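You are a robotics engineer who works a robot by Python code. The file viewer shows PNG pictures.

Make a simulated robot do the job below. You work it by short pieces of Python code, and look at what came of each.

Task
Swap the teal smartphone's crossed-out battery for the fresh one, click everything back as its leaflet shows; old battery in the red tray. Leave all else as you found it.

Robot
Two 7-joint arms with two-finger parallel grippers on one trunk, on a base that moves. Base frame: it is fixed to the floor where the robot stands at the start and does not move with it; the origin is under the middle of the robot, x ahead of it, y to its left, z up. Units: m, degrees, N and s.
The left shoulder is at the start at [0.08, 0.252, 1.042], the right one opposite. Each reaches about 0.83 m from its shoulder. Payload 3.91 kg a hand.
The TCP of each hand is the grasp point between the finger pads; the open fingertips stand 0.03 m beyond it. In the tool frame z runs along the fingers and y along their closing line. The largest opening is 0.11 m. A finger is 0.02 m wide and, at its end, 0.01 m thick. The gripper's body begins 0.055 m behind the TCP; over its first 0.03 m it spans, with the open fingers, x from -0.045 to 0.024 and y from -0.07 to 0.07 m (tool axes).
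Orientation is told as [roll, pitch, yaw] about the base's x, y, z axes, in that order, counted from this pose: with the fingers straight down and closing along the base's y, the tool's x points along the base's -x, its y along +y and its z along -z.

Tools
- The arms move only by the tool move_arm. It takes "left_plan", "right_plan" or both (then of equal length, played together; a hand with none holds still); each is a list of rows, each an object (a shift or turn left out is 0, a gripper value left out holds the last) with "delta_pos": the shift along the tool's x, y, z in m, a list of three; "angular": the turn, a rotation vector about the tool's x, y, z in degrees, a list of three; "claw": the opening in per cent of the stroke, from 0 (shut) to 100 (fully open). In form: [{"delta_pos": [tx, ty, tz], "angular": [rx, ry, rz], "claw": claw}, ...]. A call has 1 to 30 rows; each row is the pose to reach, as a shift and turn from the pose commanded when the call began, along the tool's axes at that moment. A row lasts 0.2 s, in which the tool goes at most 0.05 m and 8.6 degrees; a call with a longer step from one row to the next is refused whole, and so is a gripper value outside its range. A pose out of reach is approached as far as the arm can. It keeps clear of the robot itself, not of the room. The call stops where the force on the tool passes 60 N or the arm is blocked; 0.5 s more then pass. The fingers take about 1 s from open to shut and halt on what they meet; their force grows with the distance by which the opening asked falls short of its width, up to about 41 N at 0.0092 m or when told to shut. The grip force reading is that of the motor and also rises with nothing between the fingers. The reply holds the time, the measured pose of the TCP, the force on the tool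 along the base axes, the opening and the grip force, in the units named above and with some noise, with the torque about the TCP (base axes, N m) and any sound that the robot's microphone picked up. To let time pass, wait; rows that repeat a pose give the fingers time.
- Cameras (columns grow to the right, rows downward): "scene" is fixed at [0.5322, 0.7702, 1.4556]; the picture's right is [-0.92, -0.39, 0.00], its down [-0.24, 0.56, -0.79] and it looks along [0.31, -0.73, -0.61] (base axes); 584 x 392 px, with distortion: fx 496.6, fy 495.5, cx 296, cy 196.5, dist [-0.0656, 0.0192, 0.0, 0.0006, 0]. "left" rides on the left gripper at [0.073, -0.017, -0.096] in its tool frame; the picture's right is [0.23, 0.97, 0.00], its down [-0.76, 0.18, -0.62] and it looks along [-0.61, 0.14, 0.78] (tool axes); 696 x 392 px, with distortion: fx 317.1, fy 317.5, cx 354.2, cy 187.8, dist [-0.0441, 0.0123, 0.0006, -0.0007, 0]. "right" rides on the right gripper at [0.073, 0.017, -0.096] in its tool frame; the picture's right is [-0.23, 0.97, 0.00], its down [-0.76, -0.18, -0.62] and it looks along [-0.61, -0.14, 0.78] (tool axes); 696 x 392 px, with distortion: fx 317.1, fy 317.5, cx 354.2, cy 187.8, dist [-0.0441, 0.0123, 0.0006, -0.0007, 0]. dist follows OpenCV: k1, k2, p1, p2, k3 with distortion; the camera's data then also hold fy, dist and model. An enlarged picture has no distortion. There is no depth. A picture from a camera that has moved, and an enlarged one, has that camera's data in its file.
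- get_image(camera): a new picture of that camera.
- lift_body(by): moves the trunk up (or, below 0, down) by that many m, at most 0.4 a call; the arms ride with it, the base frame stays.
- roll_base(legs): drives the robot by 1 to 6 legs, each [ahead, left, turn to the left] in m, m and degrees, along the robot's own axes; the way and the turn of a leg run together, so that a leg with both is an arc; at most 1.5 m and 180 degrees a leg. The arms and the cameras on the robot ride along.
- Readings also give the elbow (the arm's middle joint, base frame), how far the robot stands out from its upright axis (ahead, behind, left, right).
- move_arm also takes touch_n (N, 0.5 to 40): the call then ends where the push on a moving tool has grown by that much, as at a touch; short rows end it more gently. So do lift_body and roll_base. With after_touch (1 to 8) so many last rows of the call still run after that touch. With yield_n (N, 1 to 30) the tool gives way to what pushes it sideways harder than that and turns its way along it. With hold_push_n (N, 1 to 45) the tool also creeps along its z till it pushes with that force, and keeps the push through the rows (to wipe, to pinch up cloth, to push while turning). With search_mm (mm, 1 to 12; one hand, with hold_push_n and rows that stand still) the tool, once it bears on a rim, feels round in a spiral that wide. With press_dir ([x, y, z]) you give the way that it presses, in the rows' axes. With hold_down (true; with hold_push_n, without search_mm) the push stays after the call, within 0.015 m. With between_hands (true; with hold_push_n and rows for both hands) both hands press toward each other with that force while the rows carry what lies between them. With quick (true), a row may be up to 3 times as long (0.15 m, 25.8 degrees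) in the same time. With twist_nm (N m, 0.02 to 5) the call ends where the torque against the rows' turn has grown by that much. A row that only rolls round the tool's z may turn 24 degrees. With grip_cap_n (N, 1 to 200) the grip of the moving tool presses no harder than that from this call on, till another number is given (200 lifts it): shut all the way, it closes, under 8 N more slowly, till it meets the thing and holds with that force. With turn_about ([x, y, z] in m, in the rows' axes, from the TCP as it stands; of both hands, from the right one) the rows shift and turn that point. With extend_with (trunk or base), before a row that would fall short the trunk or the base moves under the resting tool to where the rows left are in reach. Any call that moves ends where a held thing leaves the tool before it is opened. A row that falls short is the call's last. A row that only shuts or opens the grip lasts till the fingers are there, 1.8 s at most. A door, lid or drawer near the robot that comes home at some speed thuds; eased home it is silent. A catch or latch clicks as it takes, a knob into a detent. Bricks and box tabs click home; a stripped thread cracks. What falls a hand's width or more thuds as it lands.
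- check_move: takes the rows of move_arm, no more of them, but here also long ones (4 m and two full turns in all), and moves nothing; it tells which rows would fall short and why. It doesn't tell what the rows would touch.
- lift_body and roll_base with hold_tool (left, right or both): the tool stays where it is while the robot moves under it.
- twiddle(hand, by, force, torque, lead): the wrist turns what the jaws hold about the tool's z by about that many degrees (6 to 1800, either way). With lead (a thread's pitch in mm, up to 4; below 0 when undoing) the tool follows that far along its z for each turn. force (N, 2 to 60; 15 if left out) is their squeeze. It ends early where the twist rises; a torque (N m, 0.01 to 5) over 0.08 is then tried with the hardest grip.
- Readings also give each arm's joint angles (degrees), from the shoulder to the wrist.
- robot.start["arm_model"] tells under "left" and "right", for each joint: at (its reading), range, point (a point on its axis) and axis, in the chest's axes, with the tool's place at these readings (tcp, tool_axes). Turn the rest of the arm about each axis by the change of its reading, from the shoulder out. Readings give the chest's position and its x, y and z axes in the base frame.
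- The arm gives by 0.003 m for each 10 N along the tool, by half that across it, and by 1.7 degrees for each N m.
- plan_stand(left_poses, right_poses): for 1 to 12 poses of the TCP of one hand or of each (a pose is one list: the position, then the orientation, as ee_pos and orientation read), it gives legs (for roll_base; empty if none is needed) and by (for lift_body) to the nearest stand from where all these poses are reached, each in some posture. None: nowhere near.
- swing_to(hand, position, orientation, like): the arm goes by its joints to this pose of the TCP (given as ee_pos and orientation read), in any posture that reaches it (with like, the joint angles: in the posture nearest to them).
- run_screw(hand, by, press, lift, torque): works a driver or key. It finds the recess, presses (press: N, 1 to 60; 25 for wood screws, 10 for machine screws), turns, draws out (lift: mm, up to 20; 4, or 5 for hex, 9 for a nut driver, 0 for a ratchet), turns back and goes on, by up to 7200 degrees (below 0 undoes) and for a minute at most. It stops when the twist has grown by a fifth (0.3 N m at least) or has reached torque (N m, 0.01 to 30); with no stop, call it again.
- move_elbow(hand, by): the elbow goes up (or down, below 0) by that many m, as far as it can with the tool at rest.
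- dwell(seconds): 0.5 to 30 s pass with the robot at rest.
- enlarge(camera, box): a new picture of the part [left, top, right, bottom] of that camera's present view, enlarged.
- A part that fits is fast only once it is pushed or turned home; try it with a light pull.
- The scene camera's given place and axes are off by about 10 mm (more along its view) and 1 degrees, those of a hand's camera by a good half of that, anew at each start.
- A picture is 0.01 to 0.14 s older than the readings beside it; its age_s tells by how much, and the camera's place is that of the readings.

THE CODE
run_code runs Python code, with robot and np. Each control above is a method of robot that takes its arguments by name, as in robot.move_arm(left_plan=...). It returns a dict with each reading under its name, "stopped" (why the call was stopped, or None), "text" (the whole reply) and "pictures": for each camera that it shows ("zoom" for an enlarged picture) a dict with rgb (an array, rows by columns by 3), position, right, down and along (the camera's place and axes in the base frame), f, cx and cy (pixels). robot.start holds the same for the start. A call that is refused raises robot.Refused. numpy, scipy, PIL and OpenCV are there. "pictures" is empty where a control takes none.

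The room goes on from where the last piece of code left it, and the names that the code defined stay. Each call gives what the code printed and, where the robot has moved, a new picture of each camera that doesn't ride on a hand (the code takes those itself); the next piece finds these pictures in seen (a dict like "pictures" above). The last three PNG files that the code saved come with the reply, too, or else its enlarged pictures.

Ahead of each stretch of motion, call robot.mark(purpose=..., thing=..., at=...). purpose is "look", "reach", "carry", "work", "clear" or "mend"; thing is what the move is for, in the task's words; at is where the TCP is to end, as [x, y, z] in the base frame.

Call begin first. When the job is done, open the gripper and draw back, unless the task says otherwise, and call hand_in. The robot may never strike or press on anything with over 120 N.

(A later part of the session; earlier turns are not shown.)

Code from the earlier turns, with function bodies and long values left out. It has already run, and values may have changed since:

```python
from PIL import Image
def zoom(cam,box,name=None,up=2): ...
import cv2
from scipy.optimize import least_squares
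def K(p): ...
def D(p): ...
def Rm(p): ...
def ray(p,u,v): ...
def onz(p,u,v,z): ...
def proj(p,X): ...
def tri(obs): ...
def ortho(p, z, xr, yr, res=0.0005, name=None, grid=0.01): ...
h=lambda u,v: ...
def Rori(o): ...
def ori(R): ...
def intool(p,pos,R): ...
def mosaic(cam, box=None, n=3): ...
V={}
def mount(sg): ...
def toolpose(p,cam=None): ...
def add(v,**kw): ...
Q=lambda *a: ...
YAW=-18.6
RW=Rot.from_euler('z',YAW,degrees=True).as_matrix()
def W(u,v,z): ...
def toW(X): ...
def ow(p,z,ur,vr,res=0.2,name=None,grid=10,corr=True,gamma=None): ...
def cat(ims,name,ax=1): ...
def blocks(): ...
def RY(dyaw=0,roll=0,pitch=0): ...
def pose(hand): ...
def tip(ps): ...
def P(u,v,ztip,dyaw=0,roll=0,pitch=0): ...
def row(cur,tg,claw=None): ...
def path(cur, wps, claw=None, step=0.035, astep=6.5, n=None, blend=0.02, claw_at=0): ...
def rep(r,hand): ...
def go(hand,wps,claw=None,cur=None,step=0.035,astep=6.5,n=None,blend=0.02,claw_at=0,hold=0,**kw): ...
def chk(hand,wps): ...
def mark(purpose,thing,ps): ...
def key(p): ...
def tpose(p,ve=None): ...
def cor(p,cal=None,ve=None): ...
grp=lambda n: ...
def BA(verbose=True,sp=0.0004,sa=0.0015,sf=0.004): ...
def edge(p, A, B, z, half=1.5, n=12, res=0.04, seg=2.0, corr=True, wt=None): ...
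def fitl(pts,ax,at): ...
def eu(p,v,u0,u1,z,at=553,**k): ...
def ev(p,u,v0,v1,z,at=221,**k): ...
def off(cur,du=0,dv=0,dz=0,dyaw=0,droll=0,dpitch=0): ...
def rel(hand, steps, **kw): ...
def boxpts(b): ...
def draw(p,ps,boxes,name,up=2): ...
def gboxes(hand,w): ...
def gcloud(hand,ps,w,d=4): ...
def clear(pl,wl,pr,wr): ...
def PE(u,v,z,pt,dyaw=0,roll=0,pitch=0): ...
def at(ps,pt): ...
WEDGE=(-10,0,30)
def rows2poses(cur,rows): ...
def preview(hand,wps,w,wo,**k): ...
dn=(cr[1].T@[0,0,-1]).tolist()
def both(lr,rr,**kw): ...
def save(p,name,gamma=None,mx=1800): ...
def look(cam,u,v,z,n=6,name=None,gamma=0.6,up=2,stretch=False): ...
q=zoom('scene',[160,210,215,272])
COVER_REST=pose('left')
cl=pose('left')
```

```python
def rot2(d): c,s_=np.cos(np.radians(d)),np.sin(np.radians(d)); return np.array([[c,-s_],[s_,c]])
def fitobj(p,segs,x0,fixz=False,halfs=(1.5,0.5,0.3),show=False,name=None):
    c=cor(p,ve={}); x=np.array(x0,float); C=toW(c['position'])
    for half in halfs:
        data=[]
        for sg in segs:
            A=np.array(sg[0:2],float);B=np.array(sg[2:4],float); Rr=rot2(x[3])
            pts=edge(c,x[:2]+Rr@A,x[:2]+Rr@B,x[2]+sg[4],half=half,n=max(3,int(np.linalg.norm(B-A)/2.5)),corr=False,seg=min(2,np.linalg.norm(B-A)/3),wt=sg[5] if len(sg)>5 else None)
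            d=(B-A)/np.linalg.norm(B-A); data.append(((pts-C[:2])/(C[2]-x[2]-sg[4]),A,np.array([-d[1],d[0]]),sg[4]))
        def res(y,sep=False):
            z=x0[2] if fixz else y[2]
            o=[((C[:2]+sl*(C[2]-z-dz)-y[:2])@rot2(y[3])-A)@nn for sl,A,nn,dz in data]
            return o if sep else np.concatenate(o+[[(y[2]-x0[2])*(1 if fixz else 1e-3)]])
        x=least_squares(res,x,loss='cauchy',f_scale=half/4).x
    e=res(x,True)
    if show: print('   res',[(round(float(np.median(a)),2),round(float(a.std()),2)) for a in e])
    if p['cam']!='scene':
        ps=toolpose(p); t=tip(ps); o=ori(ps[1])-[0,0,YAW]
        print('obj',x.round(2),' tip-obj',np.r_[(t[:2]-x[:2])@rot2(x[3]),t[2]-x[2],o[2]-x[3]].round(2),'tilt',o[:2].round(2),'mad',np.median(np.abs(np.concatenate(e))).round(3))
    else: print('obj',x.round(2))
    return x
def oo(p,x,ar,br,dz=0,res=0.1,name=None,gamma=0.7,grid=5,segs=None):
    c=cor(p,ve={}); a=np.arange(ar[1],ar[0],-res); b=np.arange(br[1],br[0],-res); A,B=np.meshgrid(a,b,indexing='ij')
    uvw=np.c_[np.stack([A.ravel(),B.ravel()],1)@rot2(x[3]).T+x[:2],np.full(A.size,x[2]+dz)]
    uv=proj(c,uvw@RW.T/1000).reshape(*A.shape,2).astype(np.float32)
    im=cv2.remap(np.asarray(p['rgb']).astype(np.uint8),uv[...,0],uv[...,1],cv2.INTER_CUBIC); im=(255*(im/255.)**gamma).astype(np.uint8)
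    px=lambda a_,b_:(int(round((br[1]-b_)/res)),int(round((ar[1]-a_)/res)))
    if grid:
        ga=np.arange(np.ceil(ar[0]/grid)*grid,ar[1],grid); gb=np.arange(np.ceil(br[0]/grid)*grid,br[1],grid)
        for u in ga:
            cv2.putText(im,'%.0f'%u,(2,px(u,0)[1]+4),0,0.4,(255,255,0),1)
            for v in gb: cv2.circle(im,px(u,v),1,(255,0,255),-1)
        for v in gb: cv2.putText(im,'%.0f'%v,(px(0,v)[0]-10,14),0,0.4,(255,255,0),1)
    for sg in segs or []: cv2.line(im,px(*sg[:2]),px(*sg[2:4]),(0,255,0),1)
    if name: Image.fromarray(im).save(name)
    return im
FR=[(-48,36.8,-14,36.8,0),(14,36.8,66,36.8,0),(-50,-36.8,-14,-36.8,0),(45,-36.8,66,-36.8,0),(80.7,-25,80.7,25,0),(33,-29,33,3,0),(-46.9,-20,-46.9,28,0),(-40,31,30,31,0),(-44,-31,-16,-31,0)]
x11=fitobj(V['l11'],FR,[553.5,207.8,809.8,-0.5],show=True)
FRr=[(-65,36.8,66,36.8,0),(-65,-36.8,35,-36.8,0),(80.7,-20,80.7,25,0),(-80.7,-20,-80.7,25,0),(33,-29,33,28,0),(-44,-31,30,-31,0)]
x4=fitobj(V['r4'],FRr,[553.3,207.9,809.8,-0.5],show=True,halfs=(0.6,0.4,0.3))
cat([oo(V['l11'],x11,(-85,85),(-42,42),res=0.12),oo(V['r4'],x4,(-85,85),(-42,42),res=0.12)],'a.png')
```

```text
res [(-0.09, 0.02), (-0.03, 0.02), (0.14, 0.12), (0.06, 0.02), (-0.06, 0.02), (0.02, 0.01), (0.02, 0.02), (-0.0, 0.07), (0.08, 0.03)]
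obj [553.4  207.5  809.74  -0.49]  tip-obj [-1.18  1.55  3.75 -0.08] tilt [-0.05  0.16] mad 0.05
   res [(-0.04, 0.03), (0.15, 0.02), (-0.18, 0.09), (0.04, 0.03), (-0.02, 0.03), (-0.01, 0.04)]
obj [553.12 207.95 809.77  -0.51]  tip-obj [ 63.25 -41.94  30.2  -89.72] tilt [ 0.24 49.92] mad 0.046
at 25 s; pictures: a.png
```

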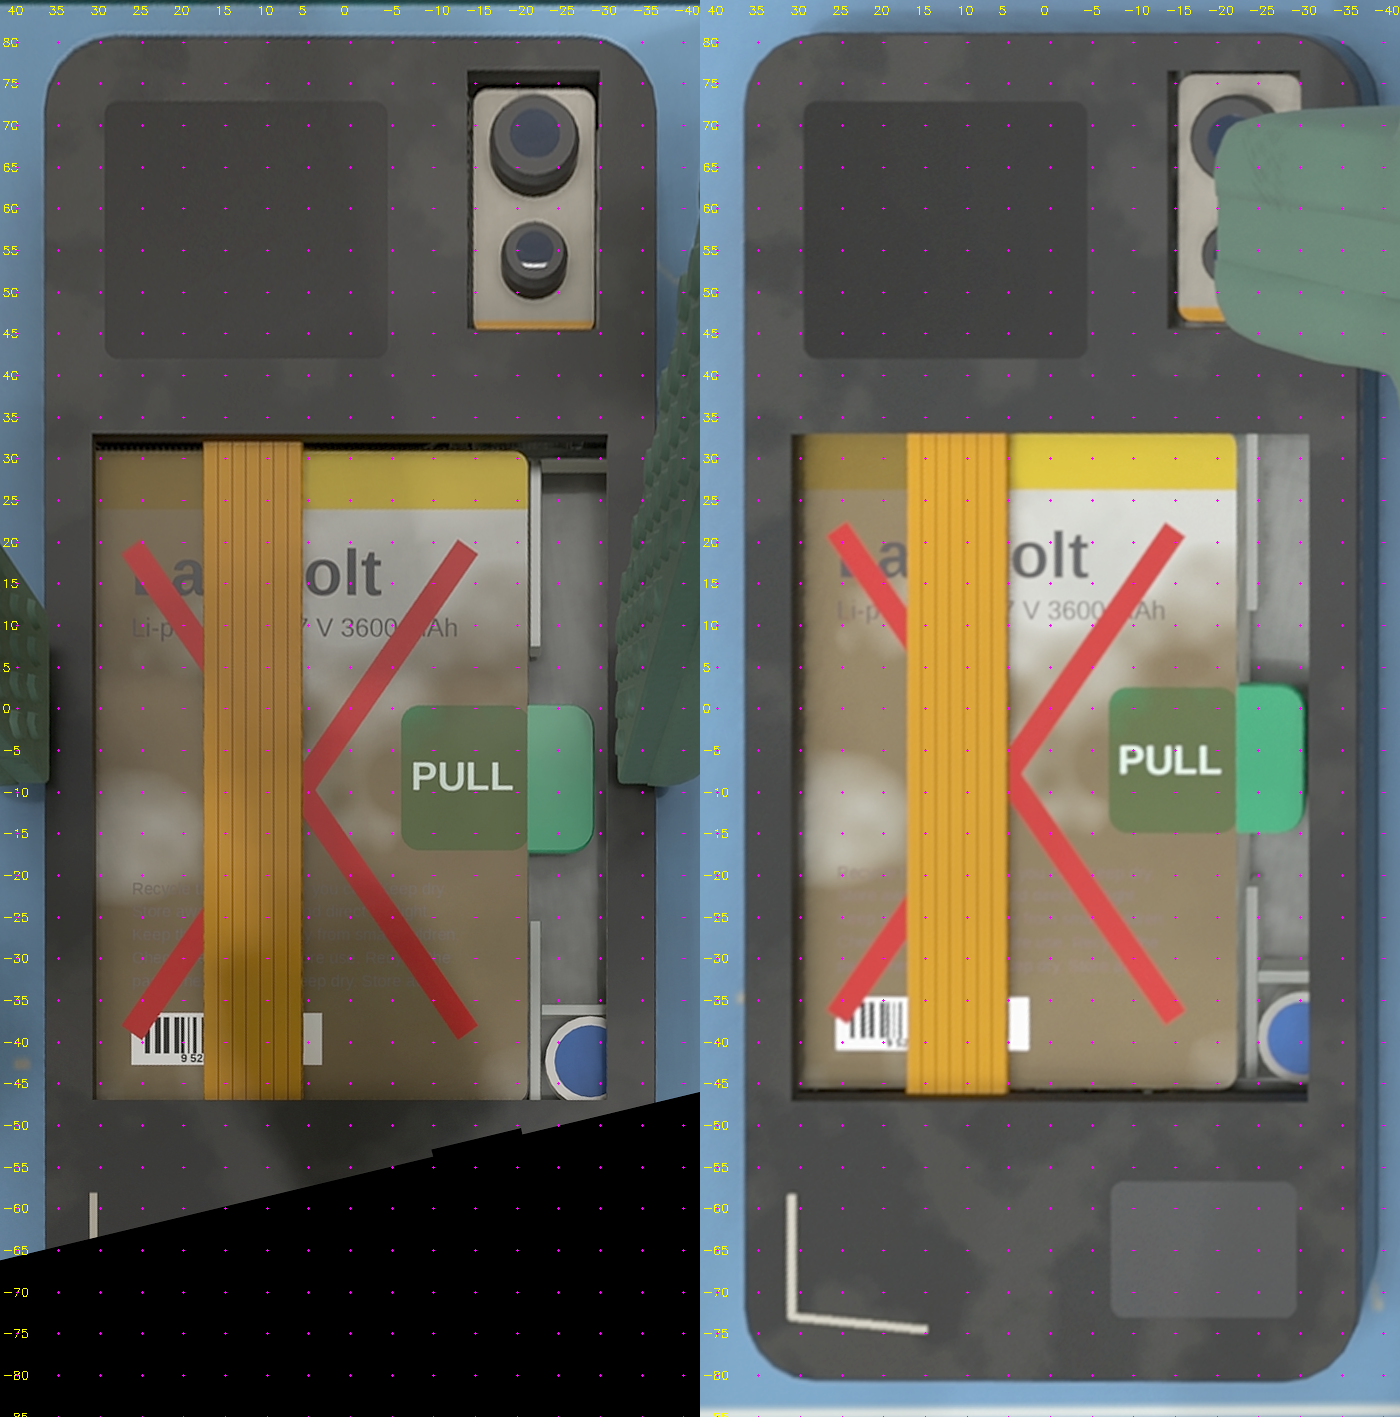

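```python
cr=pose('right')
mark('reach',"teal smartphone's body, through the camera window",off(cr,-1.6,26.4,-23))
r=rel('right',[(-0.3,7,-3),(-1,17,-8),(-1.6,24,-14),(-1.6,26.2,-19.5)])
p=mosaic('right',[200,0,480,260],3)
FRr2=[(15,36.8,66,36.8,0),(15,-36.8,33,-36.8,0),(80.7,-20,80.7,25,0),(33,-12,33,28,0)]
x=fitobj(p,FRr2,[553.3,207.9,809.8,-0.5],show=True); w=at(toolpose(p),WEDGE); e=np.r_[(w[:2]-x[:2])@rot2(x[3]),w[2]-x[2]]; print(e)
du,dv=61.2-e[0],-22-e[1]
if abs(du)<2.5 and abs(dv)<2.5 and 0<e[2]<6:
    mark('work',"teal smartphone's body (hold it down)",off(pose('right'),du,dv,-e[2]))
    r=rel('right',[(du,dv,-e[2]/3)]+[(du,dv,1-e[2])]*3,hold_push_n=18,hold_down=True,press_dir=dn)
    p=mosaic('left',[100,0,600,300],3); save(p,'a.png',0.7)
    FR2=[s_ for s_ in FR if s_[:2]!=(45,-36.8) and s_[0]!=80.7]
    x=fitobj(p,FR2,x11,show=True)
```

```text
right t 26.1 tip [614.32 190.8  817.59] ori [  0.15  49.92 -90.25] | read [615.2 192.6 819. ] F [0.6 0.3 0.6] M [0.01 0.   0.01] w 0.0001 g 32.1 stop None
    {"right joints allow a turn about the tool's z of": [200.0, -140.0]}
   res [(-0.02, 0.02), (0.03, 0.0), (-0.02, 0.01), (0.02, 0.0)]
obj [552.22 206.77 809.4   -0.5 ]  tip-obj [ 62.24 -15.43   8.19 -89.74] tilt [ 0.15 49.92] mad 0.019
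[ 62.2684 -21.8681   0.5404]
right t 27.1 tip [613.58 192.01 817.79] ori [  0.87  50.96 -89.74] | read [615.  192.8 818. ] F [ 0.7 -0.5 16.3] M [ 0.26 -0.03  0.01] w 0.0001 g 31.9 stop None
    {'left_mean force': [-0.45, -0.2, -0.35], 'right_mean force': [-0.13, -0.37, 15.59], 'right_still pressing with': 18, "right joints allow a turn about the tool's z of": [200.0, -140.0]}
   res [(-0.02, 0.01), (-0.0, 0.01), (-0.0, 0.04), (-0.01, 0.05), (0.01, 0.01), (0.02, 0.07), (0.15, 0.08)]
obj [553.42 208.21 809.68  -0.47]  tip-obj [-2.84  1.15  4.12 -0.07] tilt [0.04 0.17] mad 0.021
at 27 s; pictures: scene, a.png
```

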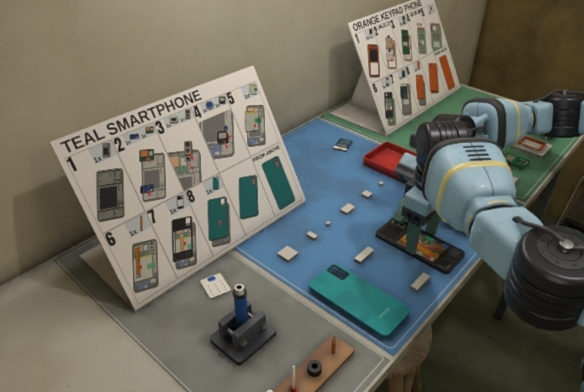

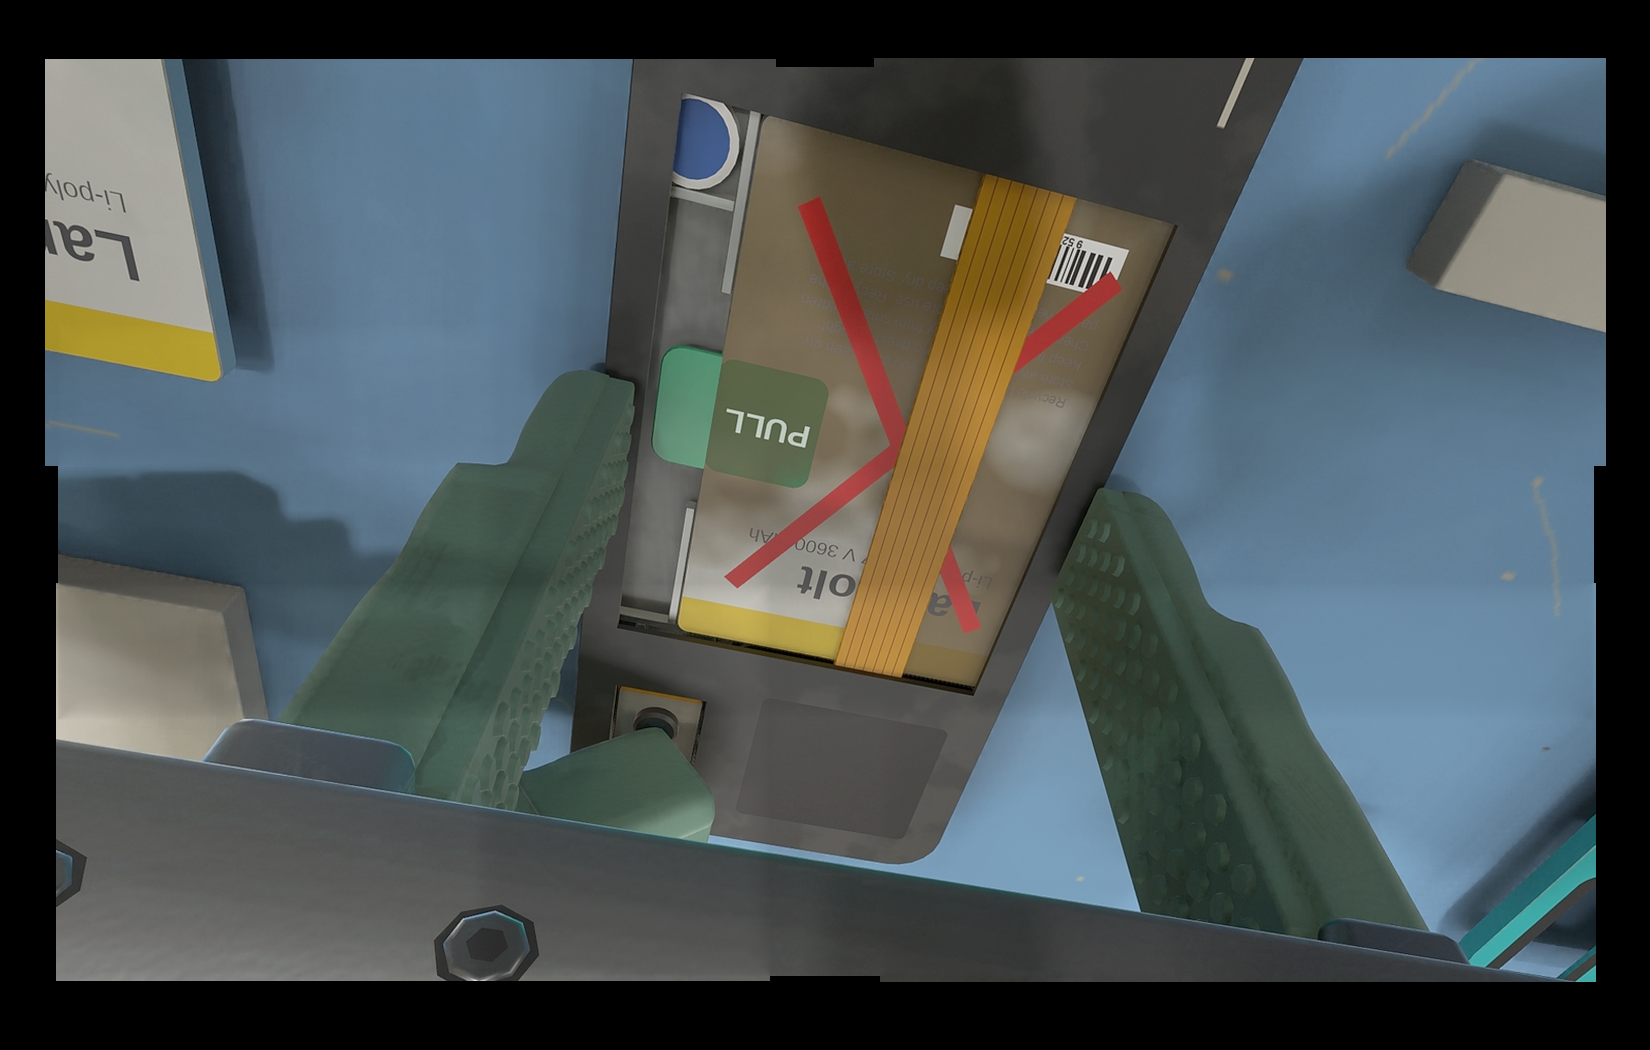

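```python
mark('reach',"teal smartphone's inner frame",off(pose('left'),2.5,-1.1,-5))
r=rel('left',[(1.5,-0.7,-1.5),(2.5,-1.1,-2.7)]+[(2.5,-1.1,-3.3-0.5*i) for i in range(8)],touch_n=2)
def seeF(name=None,x0=None):
    global xF,pF
    pF=mosaic('left',[130,0,560,260],3)
    if name: save(pF,name,0.7)
    xF=fitobj(pF,FR2,x11 if x0 is None else x0,show=True); return xF
seeF('a.png')
look('right',553,240,810,8,'b.png')
look('left',548,240,810,8,'c.png')
```

```text
left t 29.0 tip [554.35 205.49 810.91] ori [ 0.1   0.18 -0.56] | read [553.1 205.6 809.8] F [-0.3 -0.2 -0.3] M [ 0.02 -0.   -0.03] w 0.0648 g 0.0 stop stopped in row 7 (left hand): the force on the tool changed by as much as was asked; the commanded pose now lies on the row's line, as far along as the tool got
    {'right_still pressing with': 18, "left joints allow a turn about the tool's z of": [30.0, -310.0], 'stopped in row 7 (left hand)': "the force on the tool changed by as much as was asked; the commanded pose now lies on the row's line, as far along as the tool got"}
   res [(-0.01, 0.02), (0.01, 0.03), (-0.02, 0.07), (-0.0, 0.04), (0.01, 0.02), (0.03, 0.11), (0.18, 0.09)]
obj [554.32 208.03 810.24  -0.52]  tip-obj [ 0.06 -2.53  0.66 -0.04] tilt [0.1  0.18] mad 0.027
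at 29 s; pictures: scene, a.png, b.png, c.png
```

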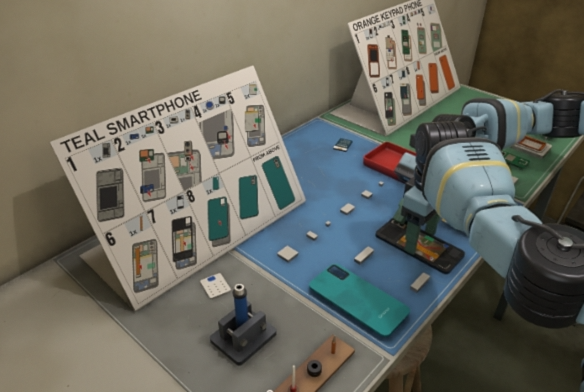

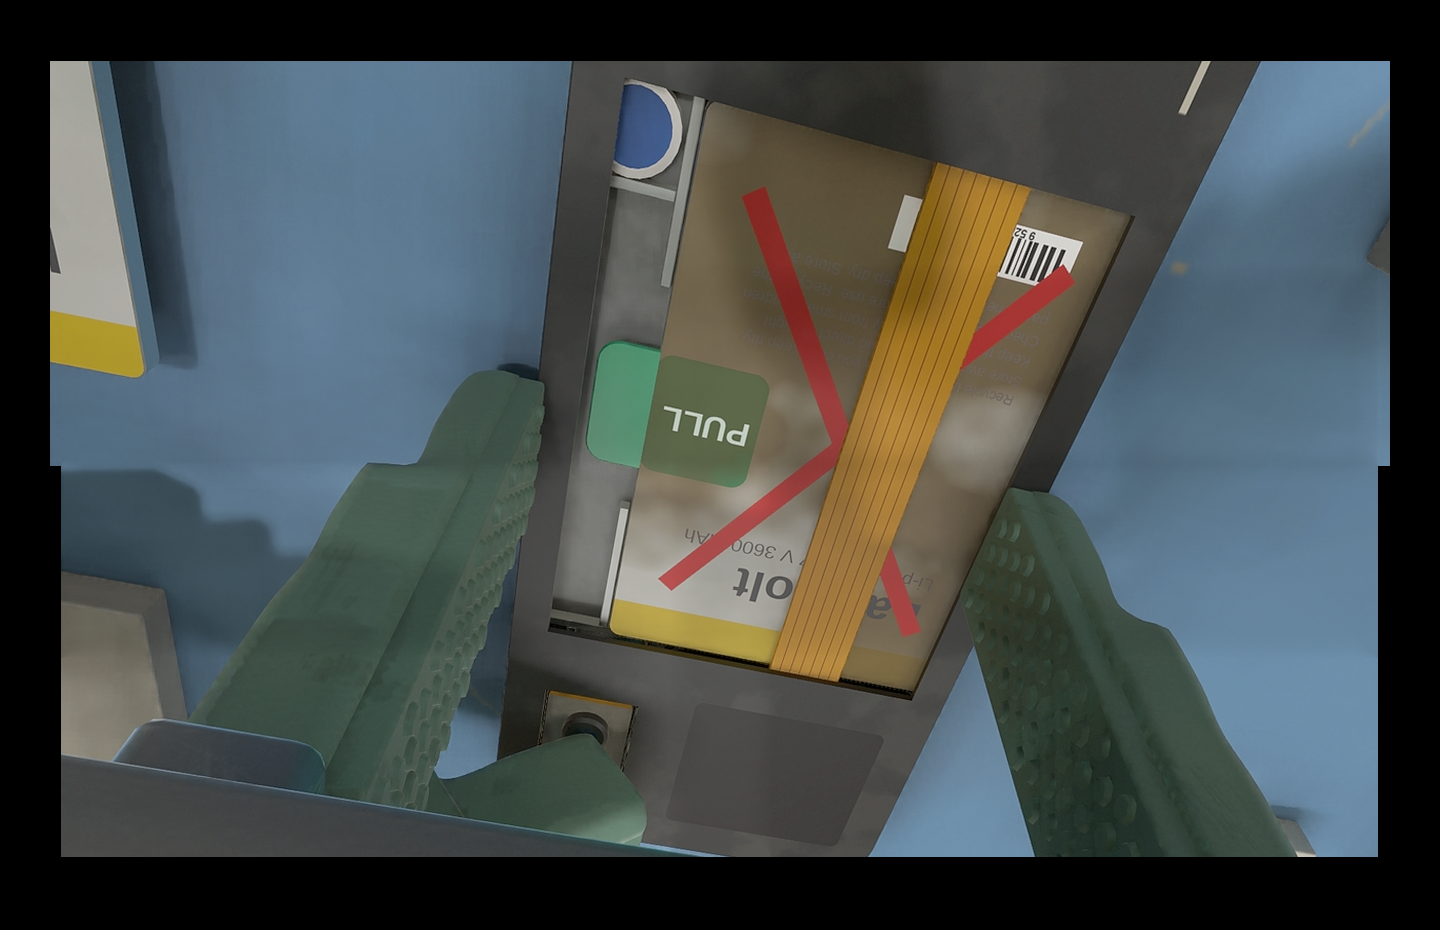

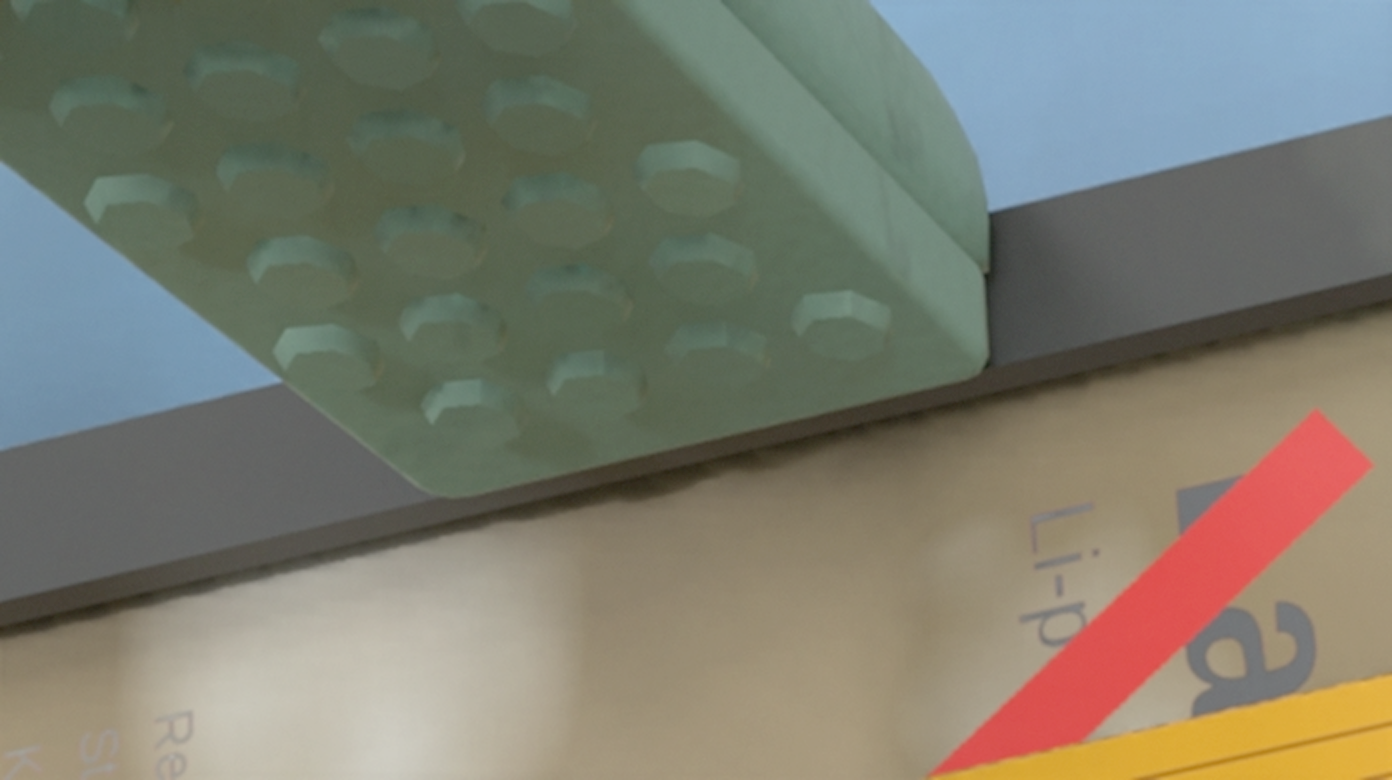

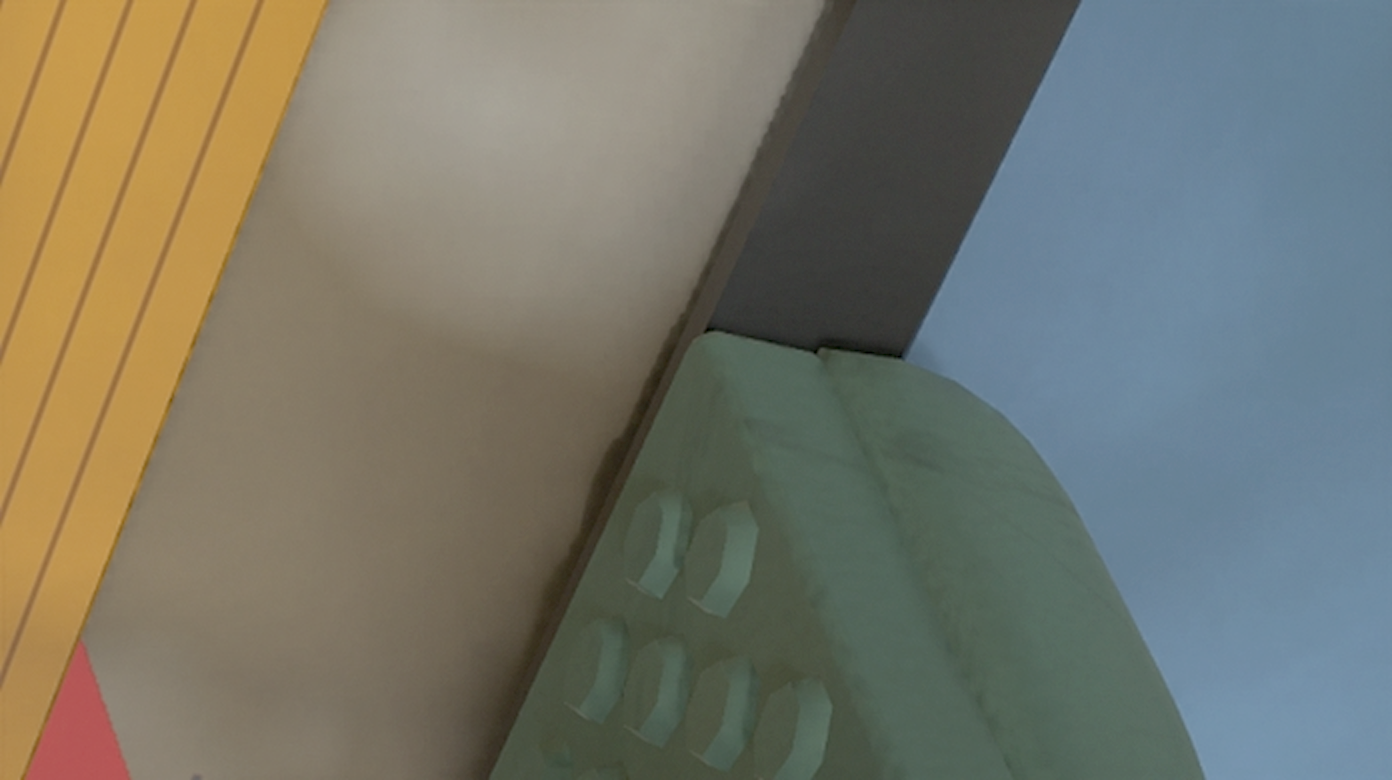

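```python
def rd(r,hand): return tip((np.array(r[hand+'_ee_pos']),Rori(r[hand+'_orientation'])))
r=rel('left',[(0,0.5,0.2,0,80),(0,1.0,0.2),(0,1.3,-0.3),(0,1.3,-0.7),(0,1.3,-0.95),(0,1.3,-1.05),(0,1.3,-1.08)])
seeF()
look('right',553,243,810,8,'b.png')
look('left',548,243,810,8,'c.png')
```

```text
left t 31.4 tip [554.34 208.97 810.07] ori [ 0.08  0.12 -0.56] | read [553.2 209.1 809.2] F [-0.   0.3 -0.6] M [0.   0.02 0.02] w 0.0798 g 0.0 stop None
    {'right_still pressing with': 18, "left joints allow a turn about the tool's z of": [30.0, -310.0]}
   res [(-0.03, 0.02), (-0.01, 0.01), (-0.02, 0.1), (0.01, 0.04), (0.01, 0.01), (0.03, 0.05), (0.18, 0.09)]
obj [553.56 208.64 810.07  -0.53]  tip-obj [ 0.78  0.33  0.   -0.03] tilt [0.08 0.12] mad 0.021
at 31 s; pictures: scene, b.png, c.png
```

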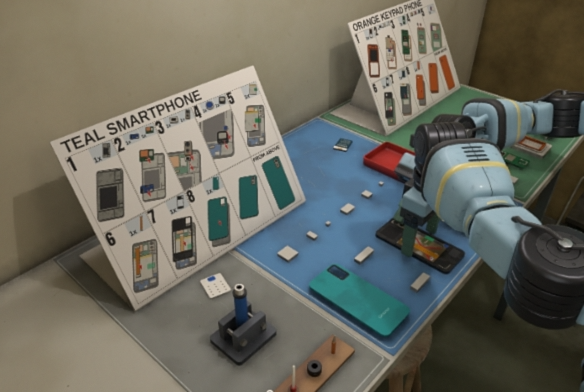

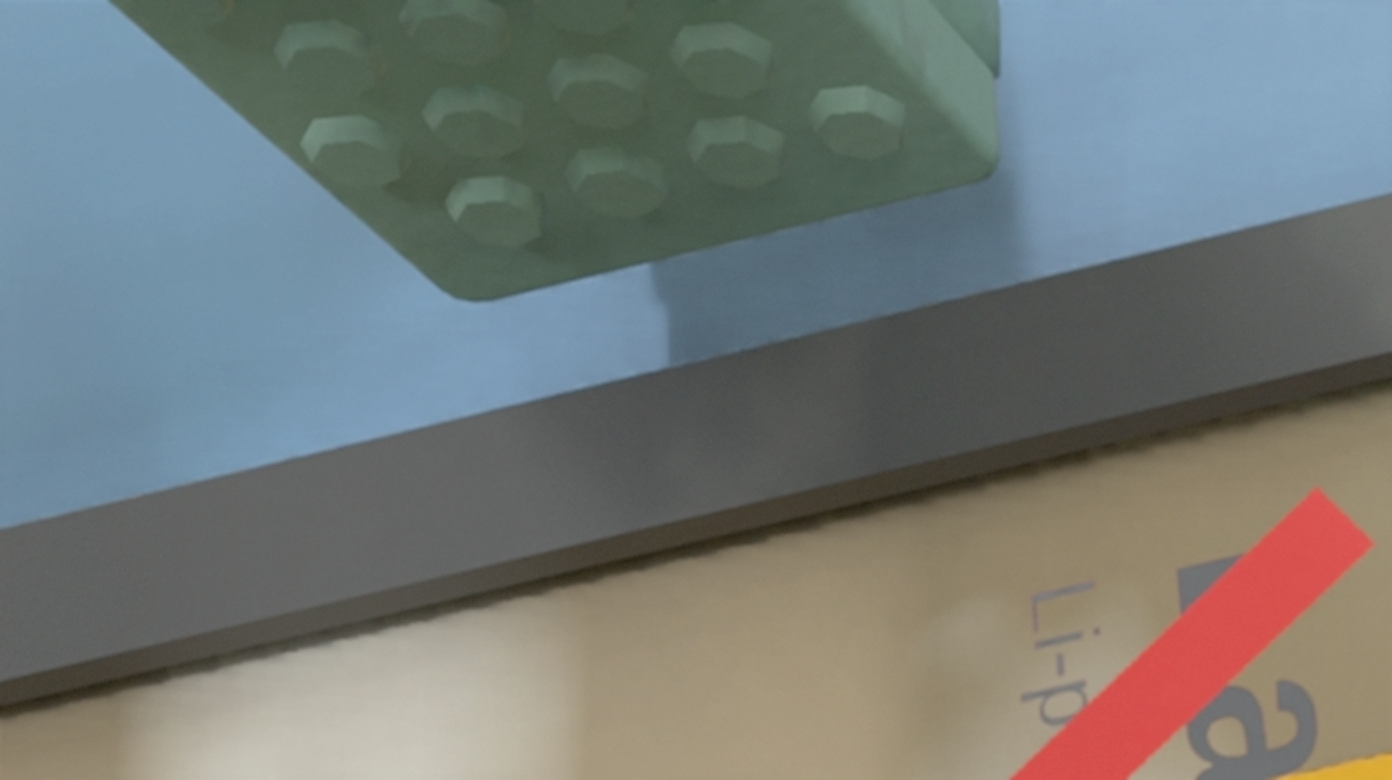

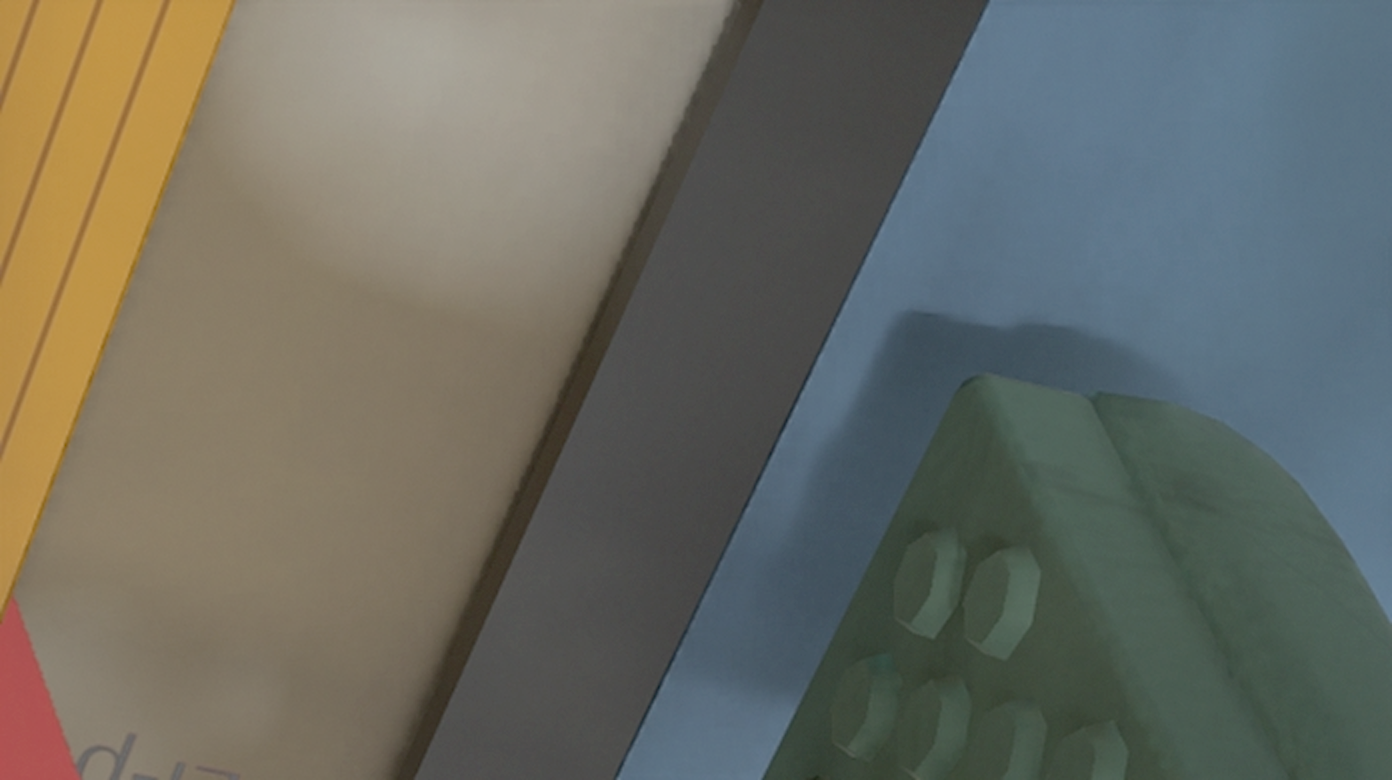

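```python
r=rel('left',[(0,0,-0.2,0,76.5),(0,0,-0.3)])
seeF()
```

```text
left t 32.0 tip [553.74 208.62 809.6 ] ori [ 0.12  0.03 -0.61] | read [553.2 209.3 808.9] F [0.3 0.2 0.4] M [ 0.02 -0.03 -0.01] w 0.0771 g 0.0 stop None
    {'right_still pressing with': 18, "left joints allow a turn about the tool's z of": [30.0, -310.0]}
   res [(-0.05, 0.01), (0.0, 0.02), (-0.01, 0.11), (-0.01, 0.04), (0.01, 0.02), (0.03, 0.06), (0.17, 0.08)]
obj [552.86 207.96 810.69  -0.57]  tip-obj [ 0.88  0.67 -1.08 -0.04] tilt [0.12 0.03] mad 0.027
at 32 s; pictures: scene, 364_zoom.png, 365_zoom.png, 366_zoom.png
```

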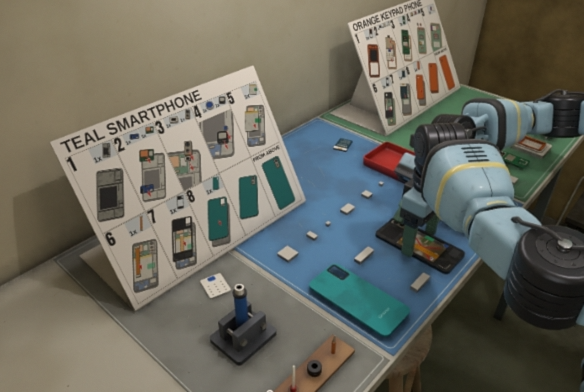

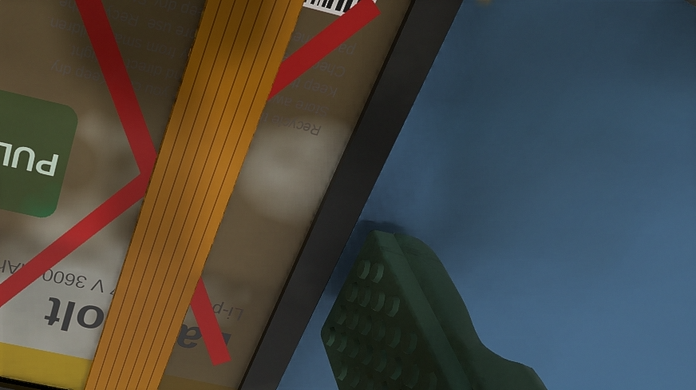

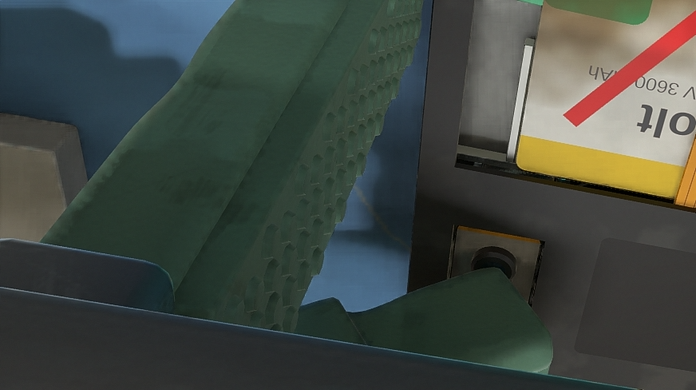

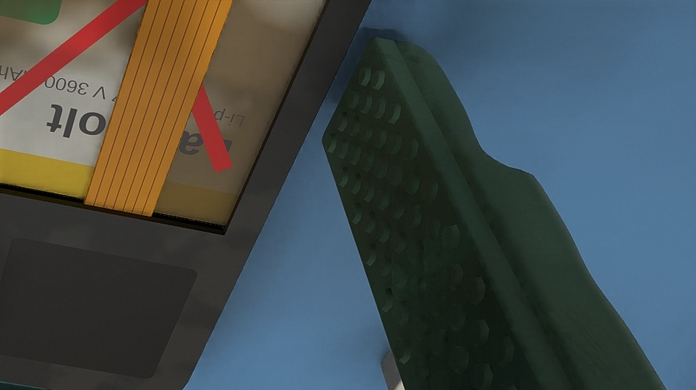

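```python
r=rel('left',[(0,-0.3,0.35),(0,-0.3,0.35,0,0)],grip_cap_n=16)
seeF('a.png'); look('right',553,243,810,8,'b.png')
```

```text
left t 32.9 tip [554.8  207.39 809.57] ori [ 0.04 -0.2  -0.59] | read [553.  208.8 809.3] F [ 0.8 -1.1  0.6] M [-0.01 -0.01 -0.03] w 0.0727 g 13.2 stop None
    {'right_still pressing with': 18, "left joints allow a turn about the tool's z of": [30.0, -310.0]}
   res [(-0.04, 0.01), (-0.01, 0.02), (-0.0, 0.11), (-0.03, 0.03), (0.02, 0.02), (0.02, 0.07), (0.18, 0.07)]
obj [554.15 207.37 810.2   -0.56]  tip-obj [ 0.66  0.03 -0.63 -0.03] tilt [ 0.04 -0.2 ] mad 0.023
at 33 s; pictures: scene, a.png, b.png
```

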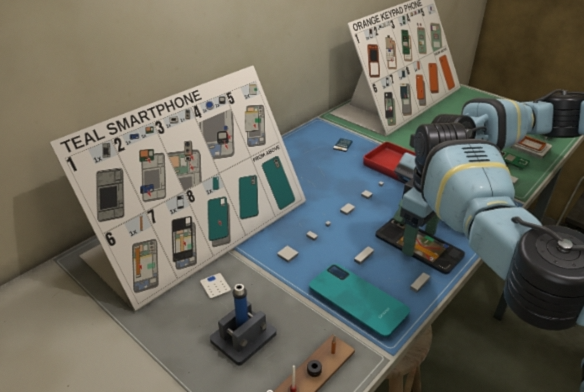

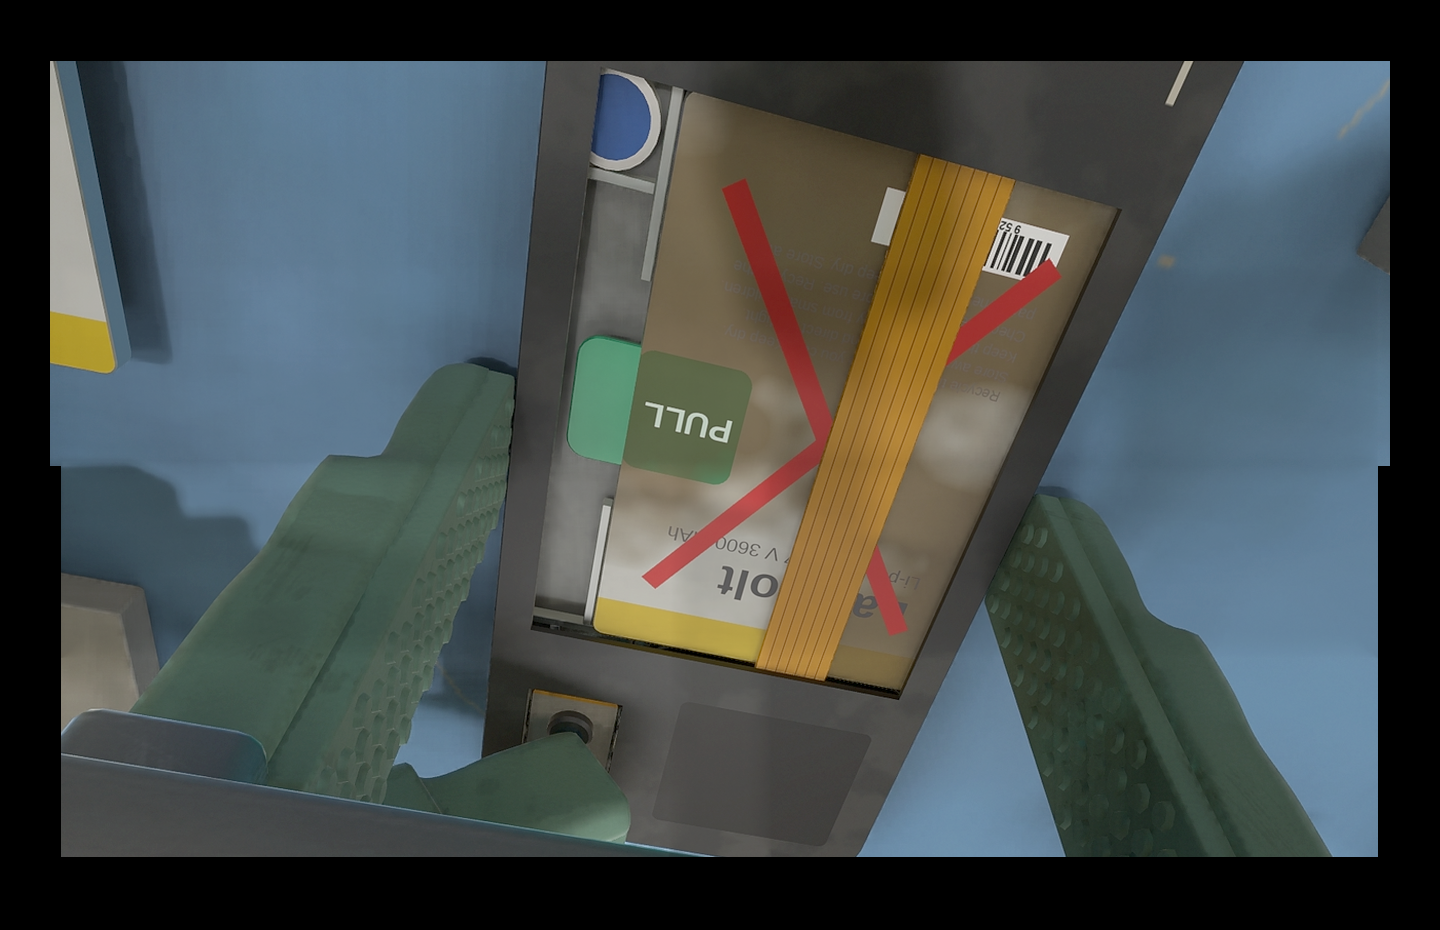

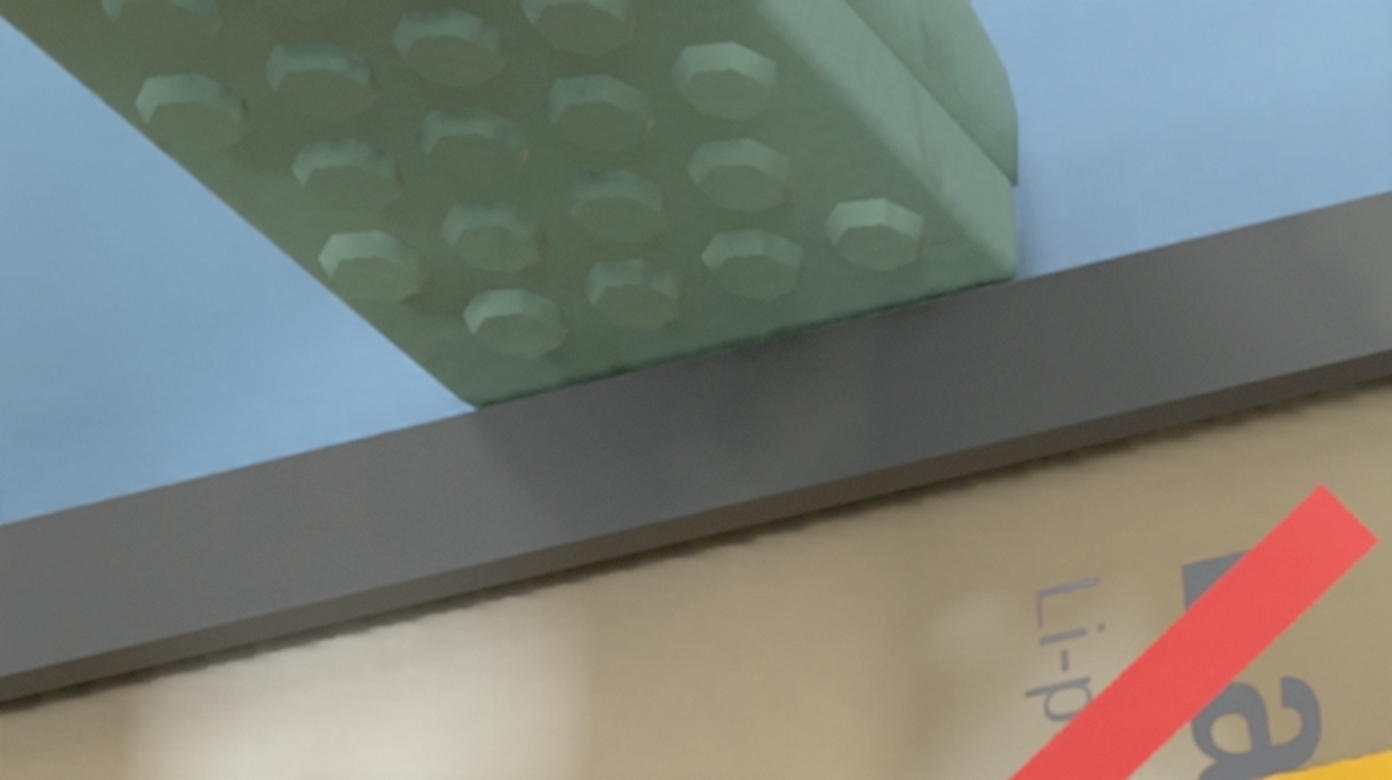

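```python
V['lF']=pF; xF0=xF.copy()
mark('work',"teal smartphone's inner frame",off(pose('left'),0,0,3.5))
r=rel('left',[(0,0,0.8),(0,0,1.6),(0,0,2.4),(0,0,3.1),(0,0,3.6)]); rep(r,'right')
seeF('a.png',xF+[0,0,3.3,0]); look('right',553,243,810,8,'b.png'); look('scene',520,243,808,8,'c.png')
```

```text
left t 34.9 tip [553.92 208.41 811.42] ori [ 0.2  -0.05 -0.73] | read [553.9 208.3 812.5] F [-0.9 -0.5  0.4] M [ 0.04  0.   -0.02] w 0.0473 g 0.1 stop stopped in row 5 (left hand): the held thing left the tool; the commanded pose is now the measured one
    {'right_still pressing with': 18, "left joints allow a turn about the tool's z of": [30.0, -310.0], 'stopped in row 5 (left hand)': 'the held thing left the tool; the commanded pose is now the measured one'}
right t 34.9 tip [613.4  192.36 817.42] ori [  0.89  51.23 -89.75] | read [614.8 192.7 817.9] F [-1.2  0.  17.8] M [ 0.31 -0.04  0.03] w 0.0001 g 31.8 stop stopped in row 5 (left hand): the held thing left the tool; the commanded pose is now the measured one
    {'right_still pressing with': 18, "left joints allow a turn about the tool's z of": [30.0, -310.0], 'stopped in row 5 (left hand)': 'the held thing left the tool; the commanded pose is now the measured one'}
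   res [(-0.02, 0.02), (-0.04, 0.12), (-0.01, 0.08), (0.06, 0.16), (0.0, 0.01), (0.03, 0.07), (0.14, 0.07)]
obj [554.78 208.06 811.28  -0.55]  tip-obj [ 1.23 -0.04  1.88 -0.1 ] tilt [ 0.09 -0.25] mad 0.039
at 37 s; pictures: scene, a.png, b.png, c.png
```

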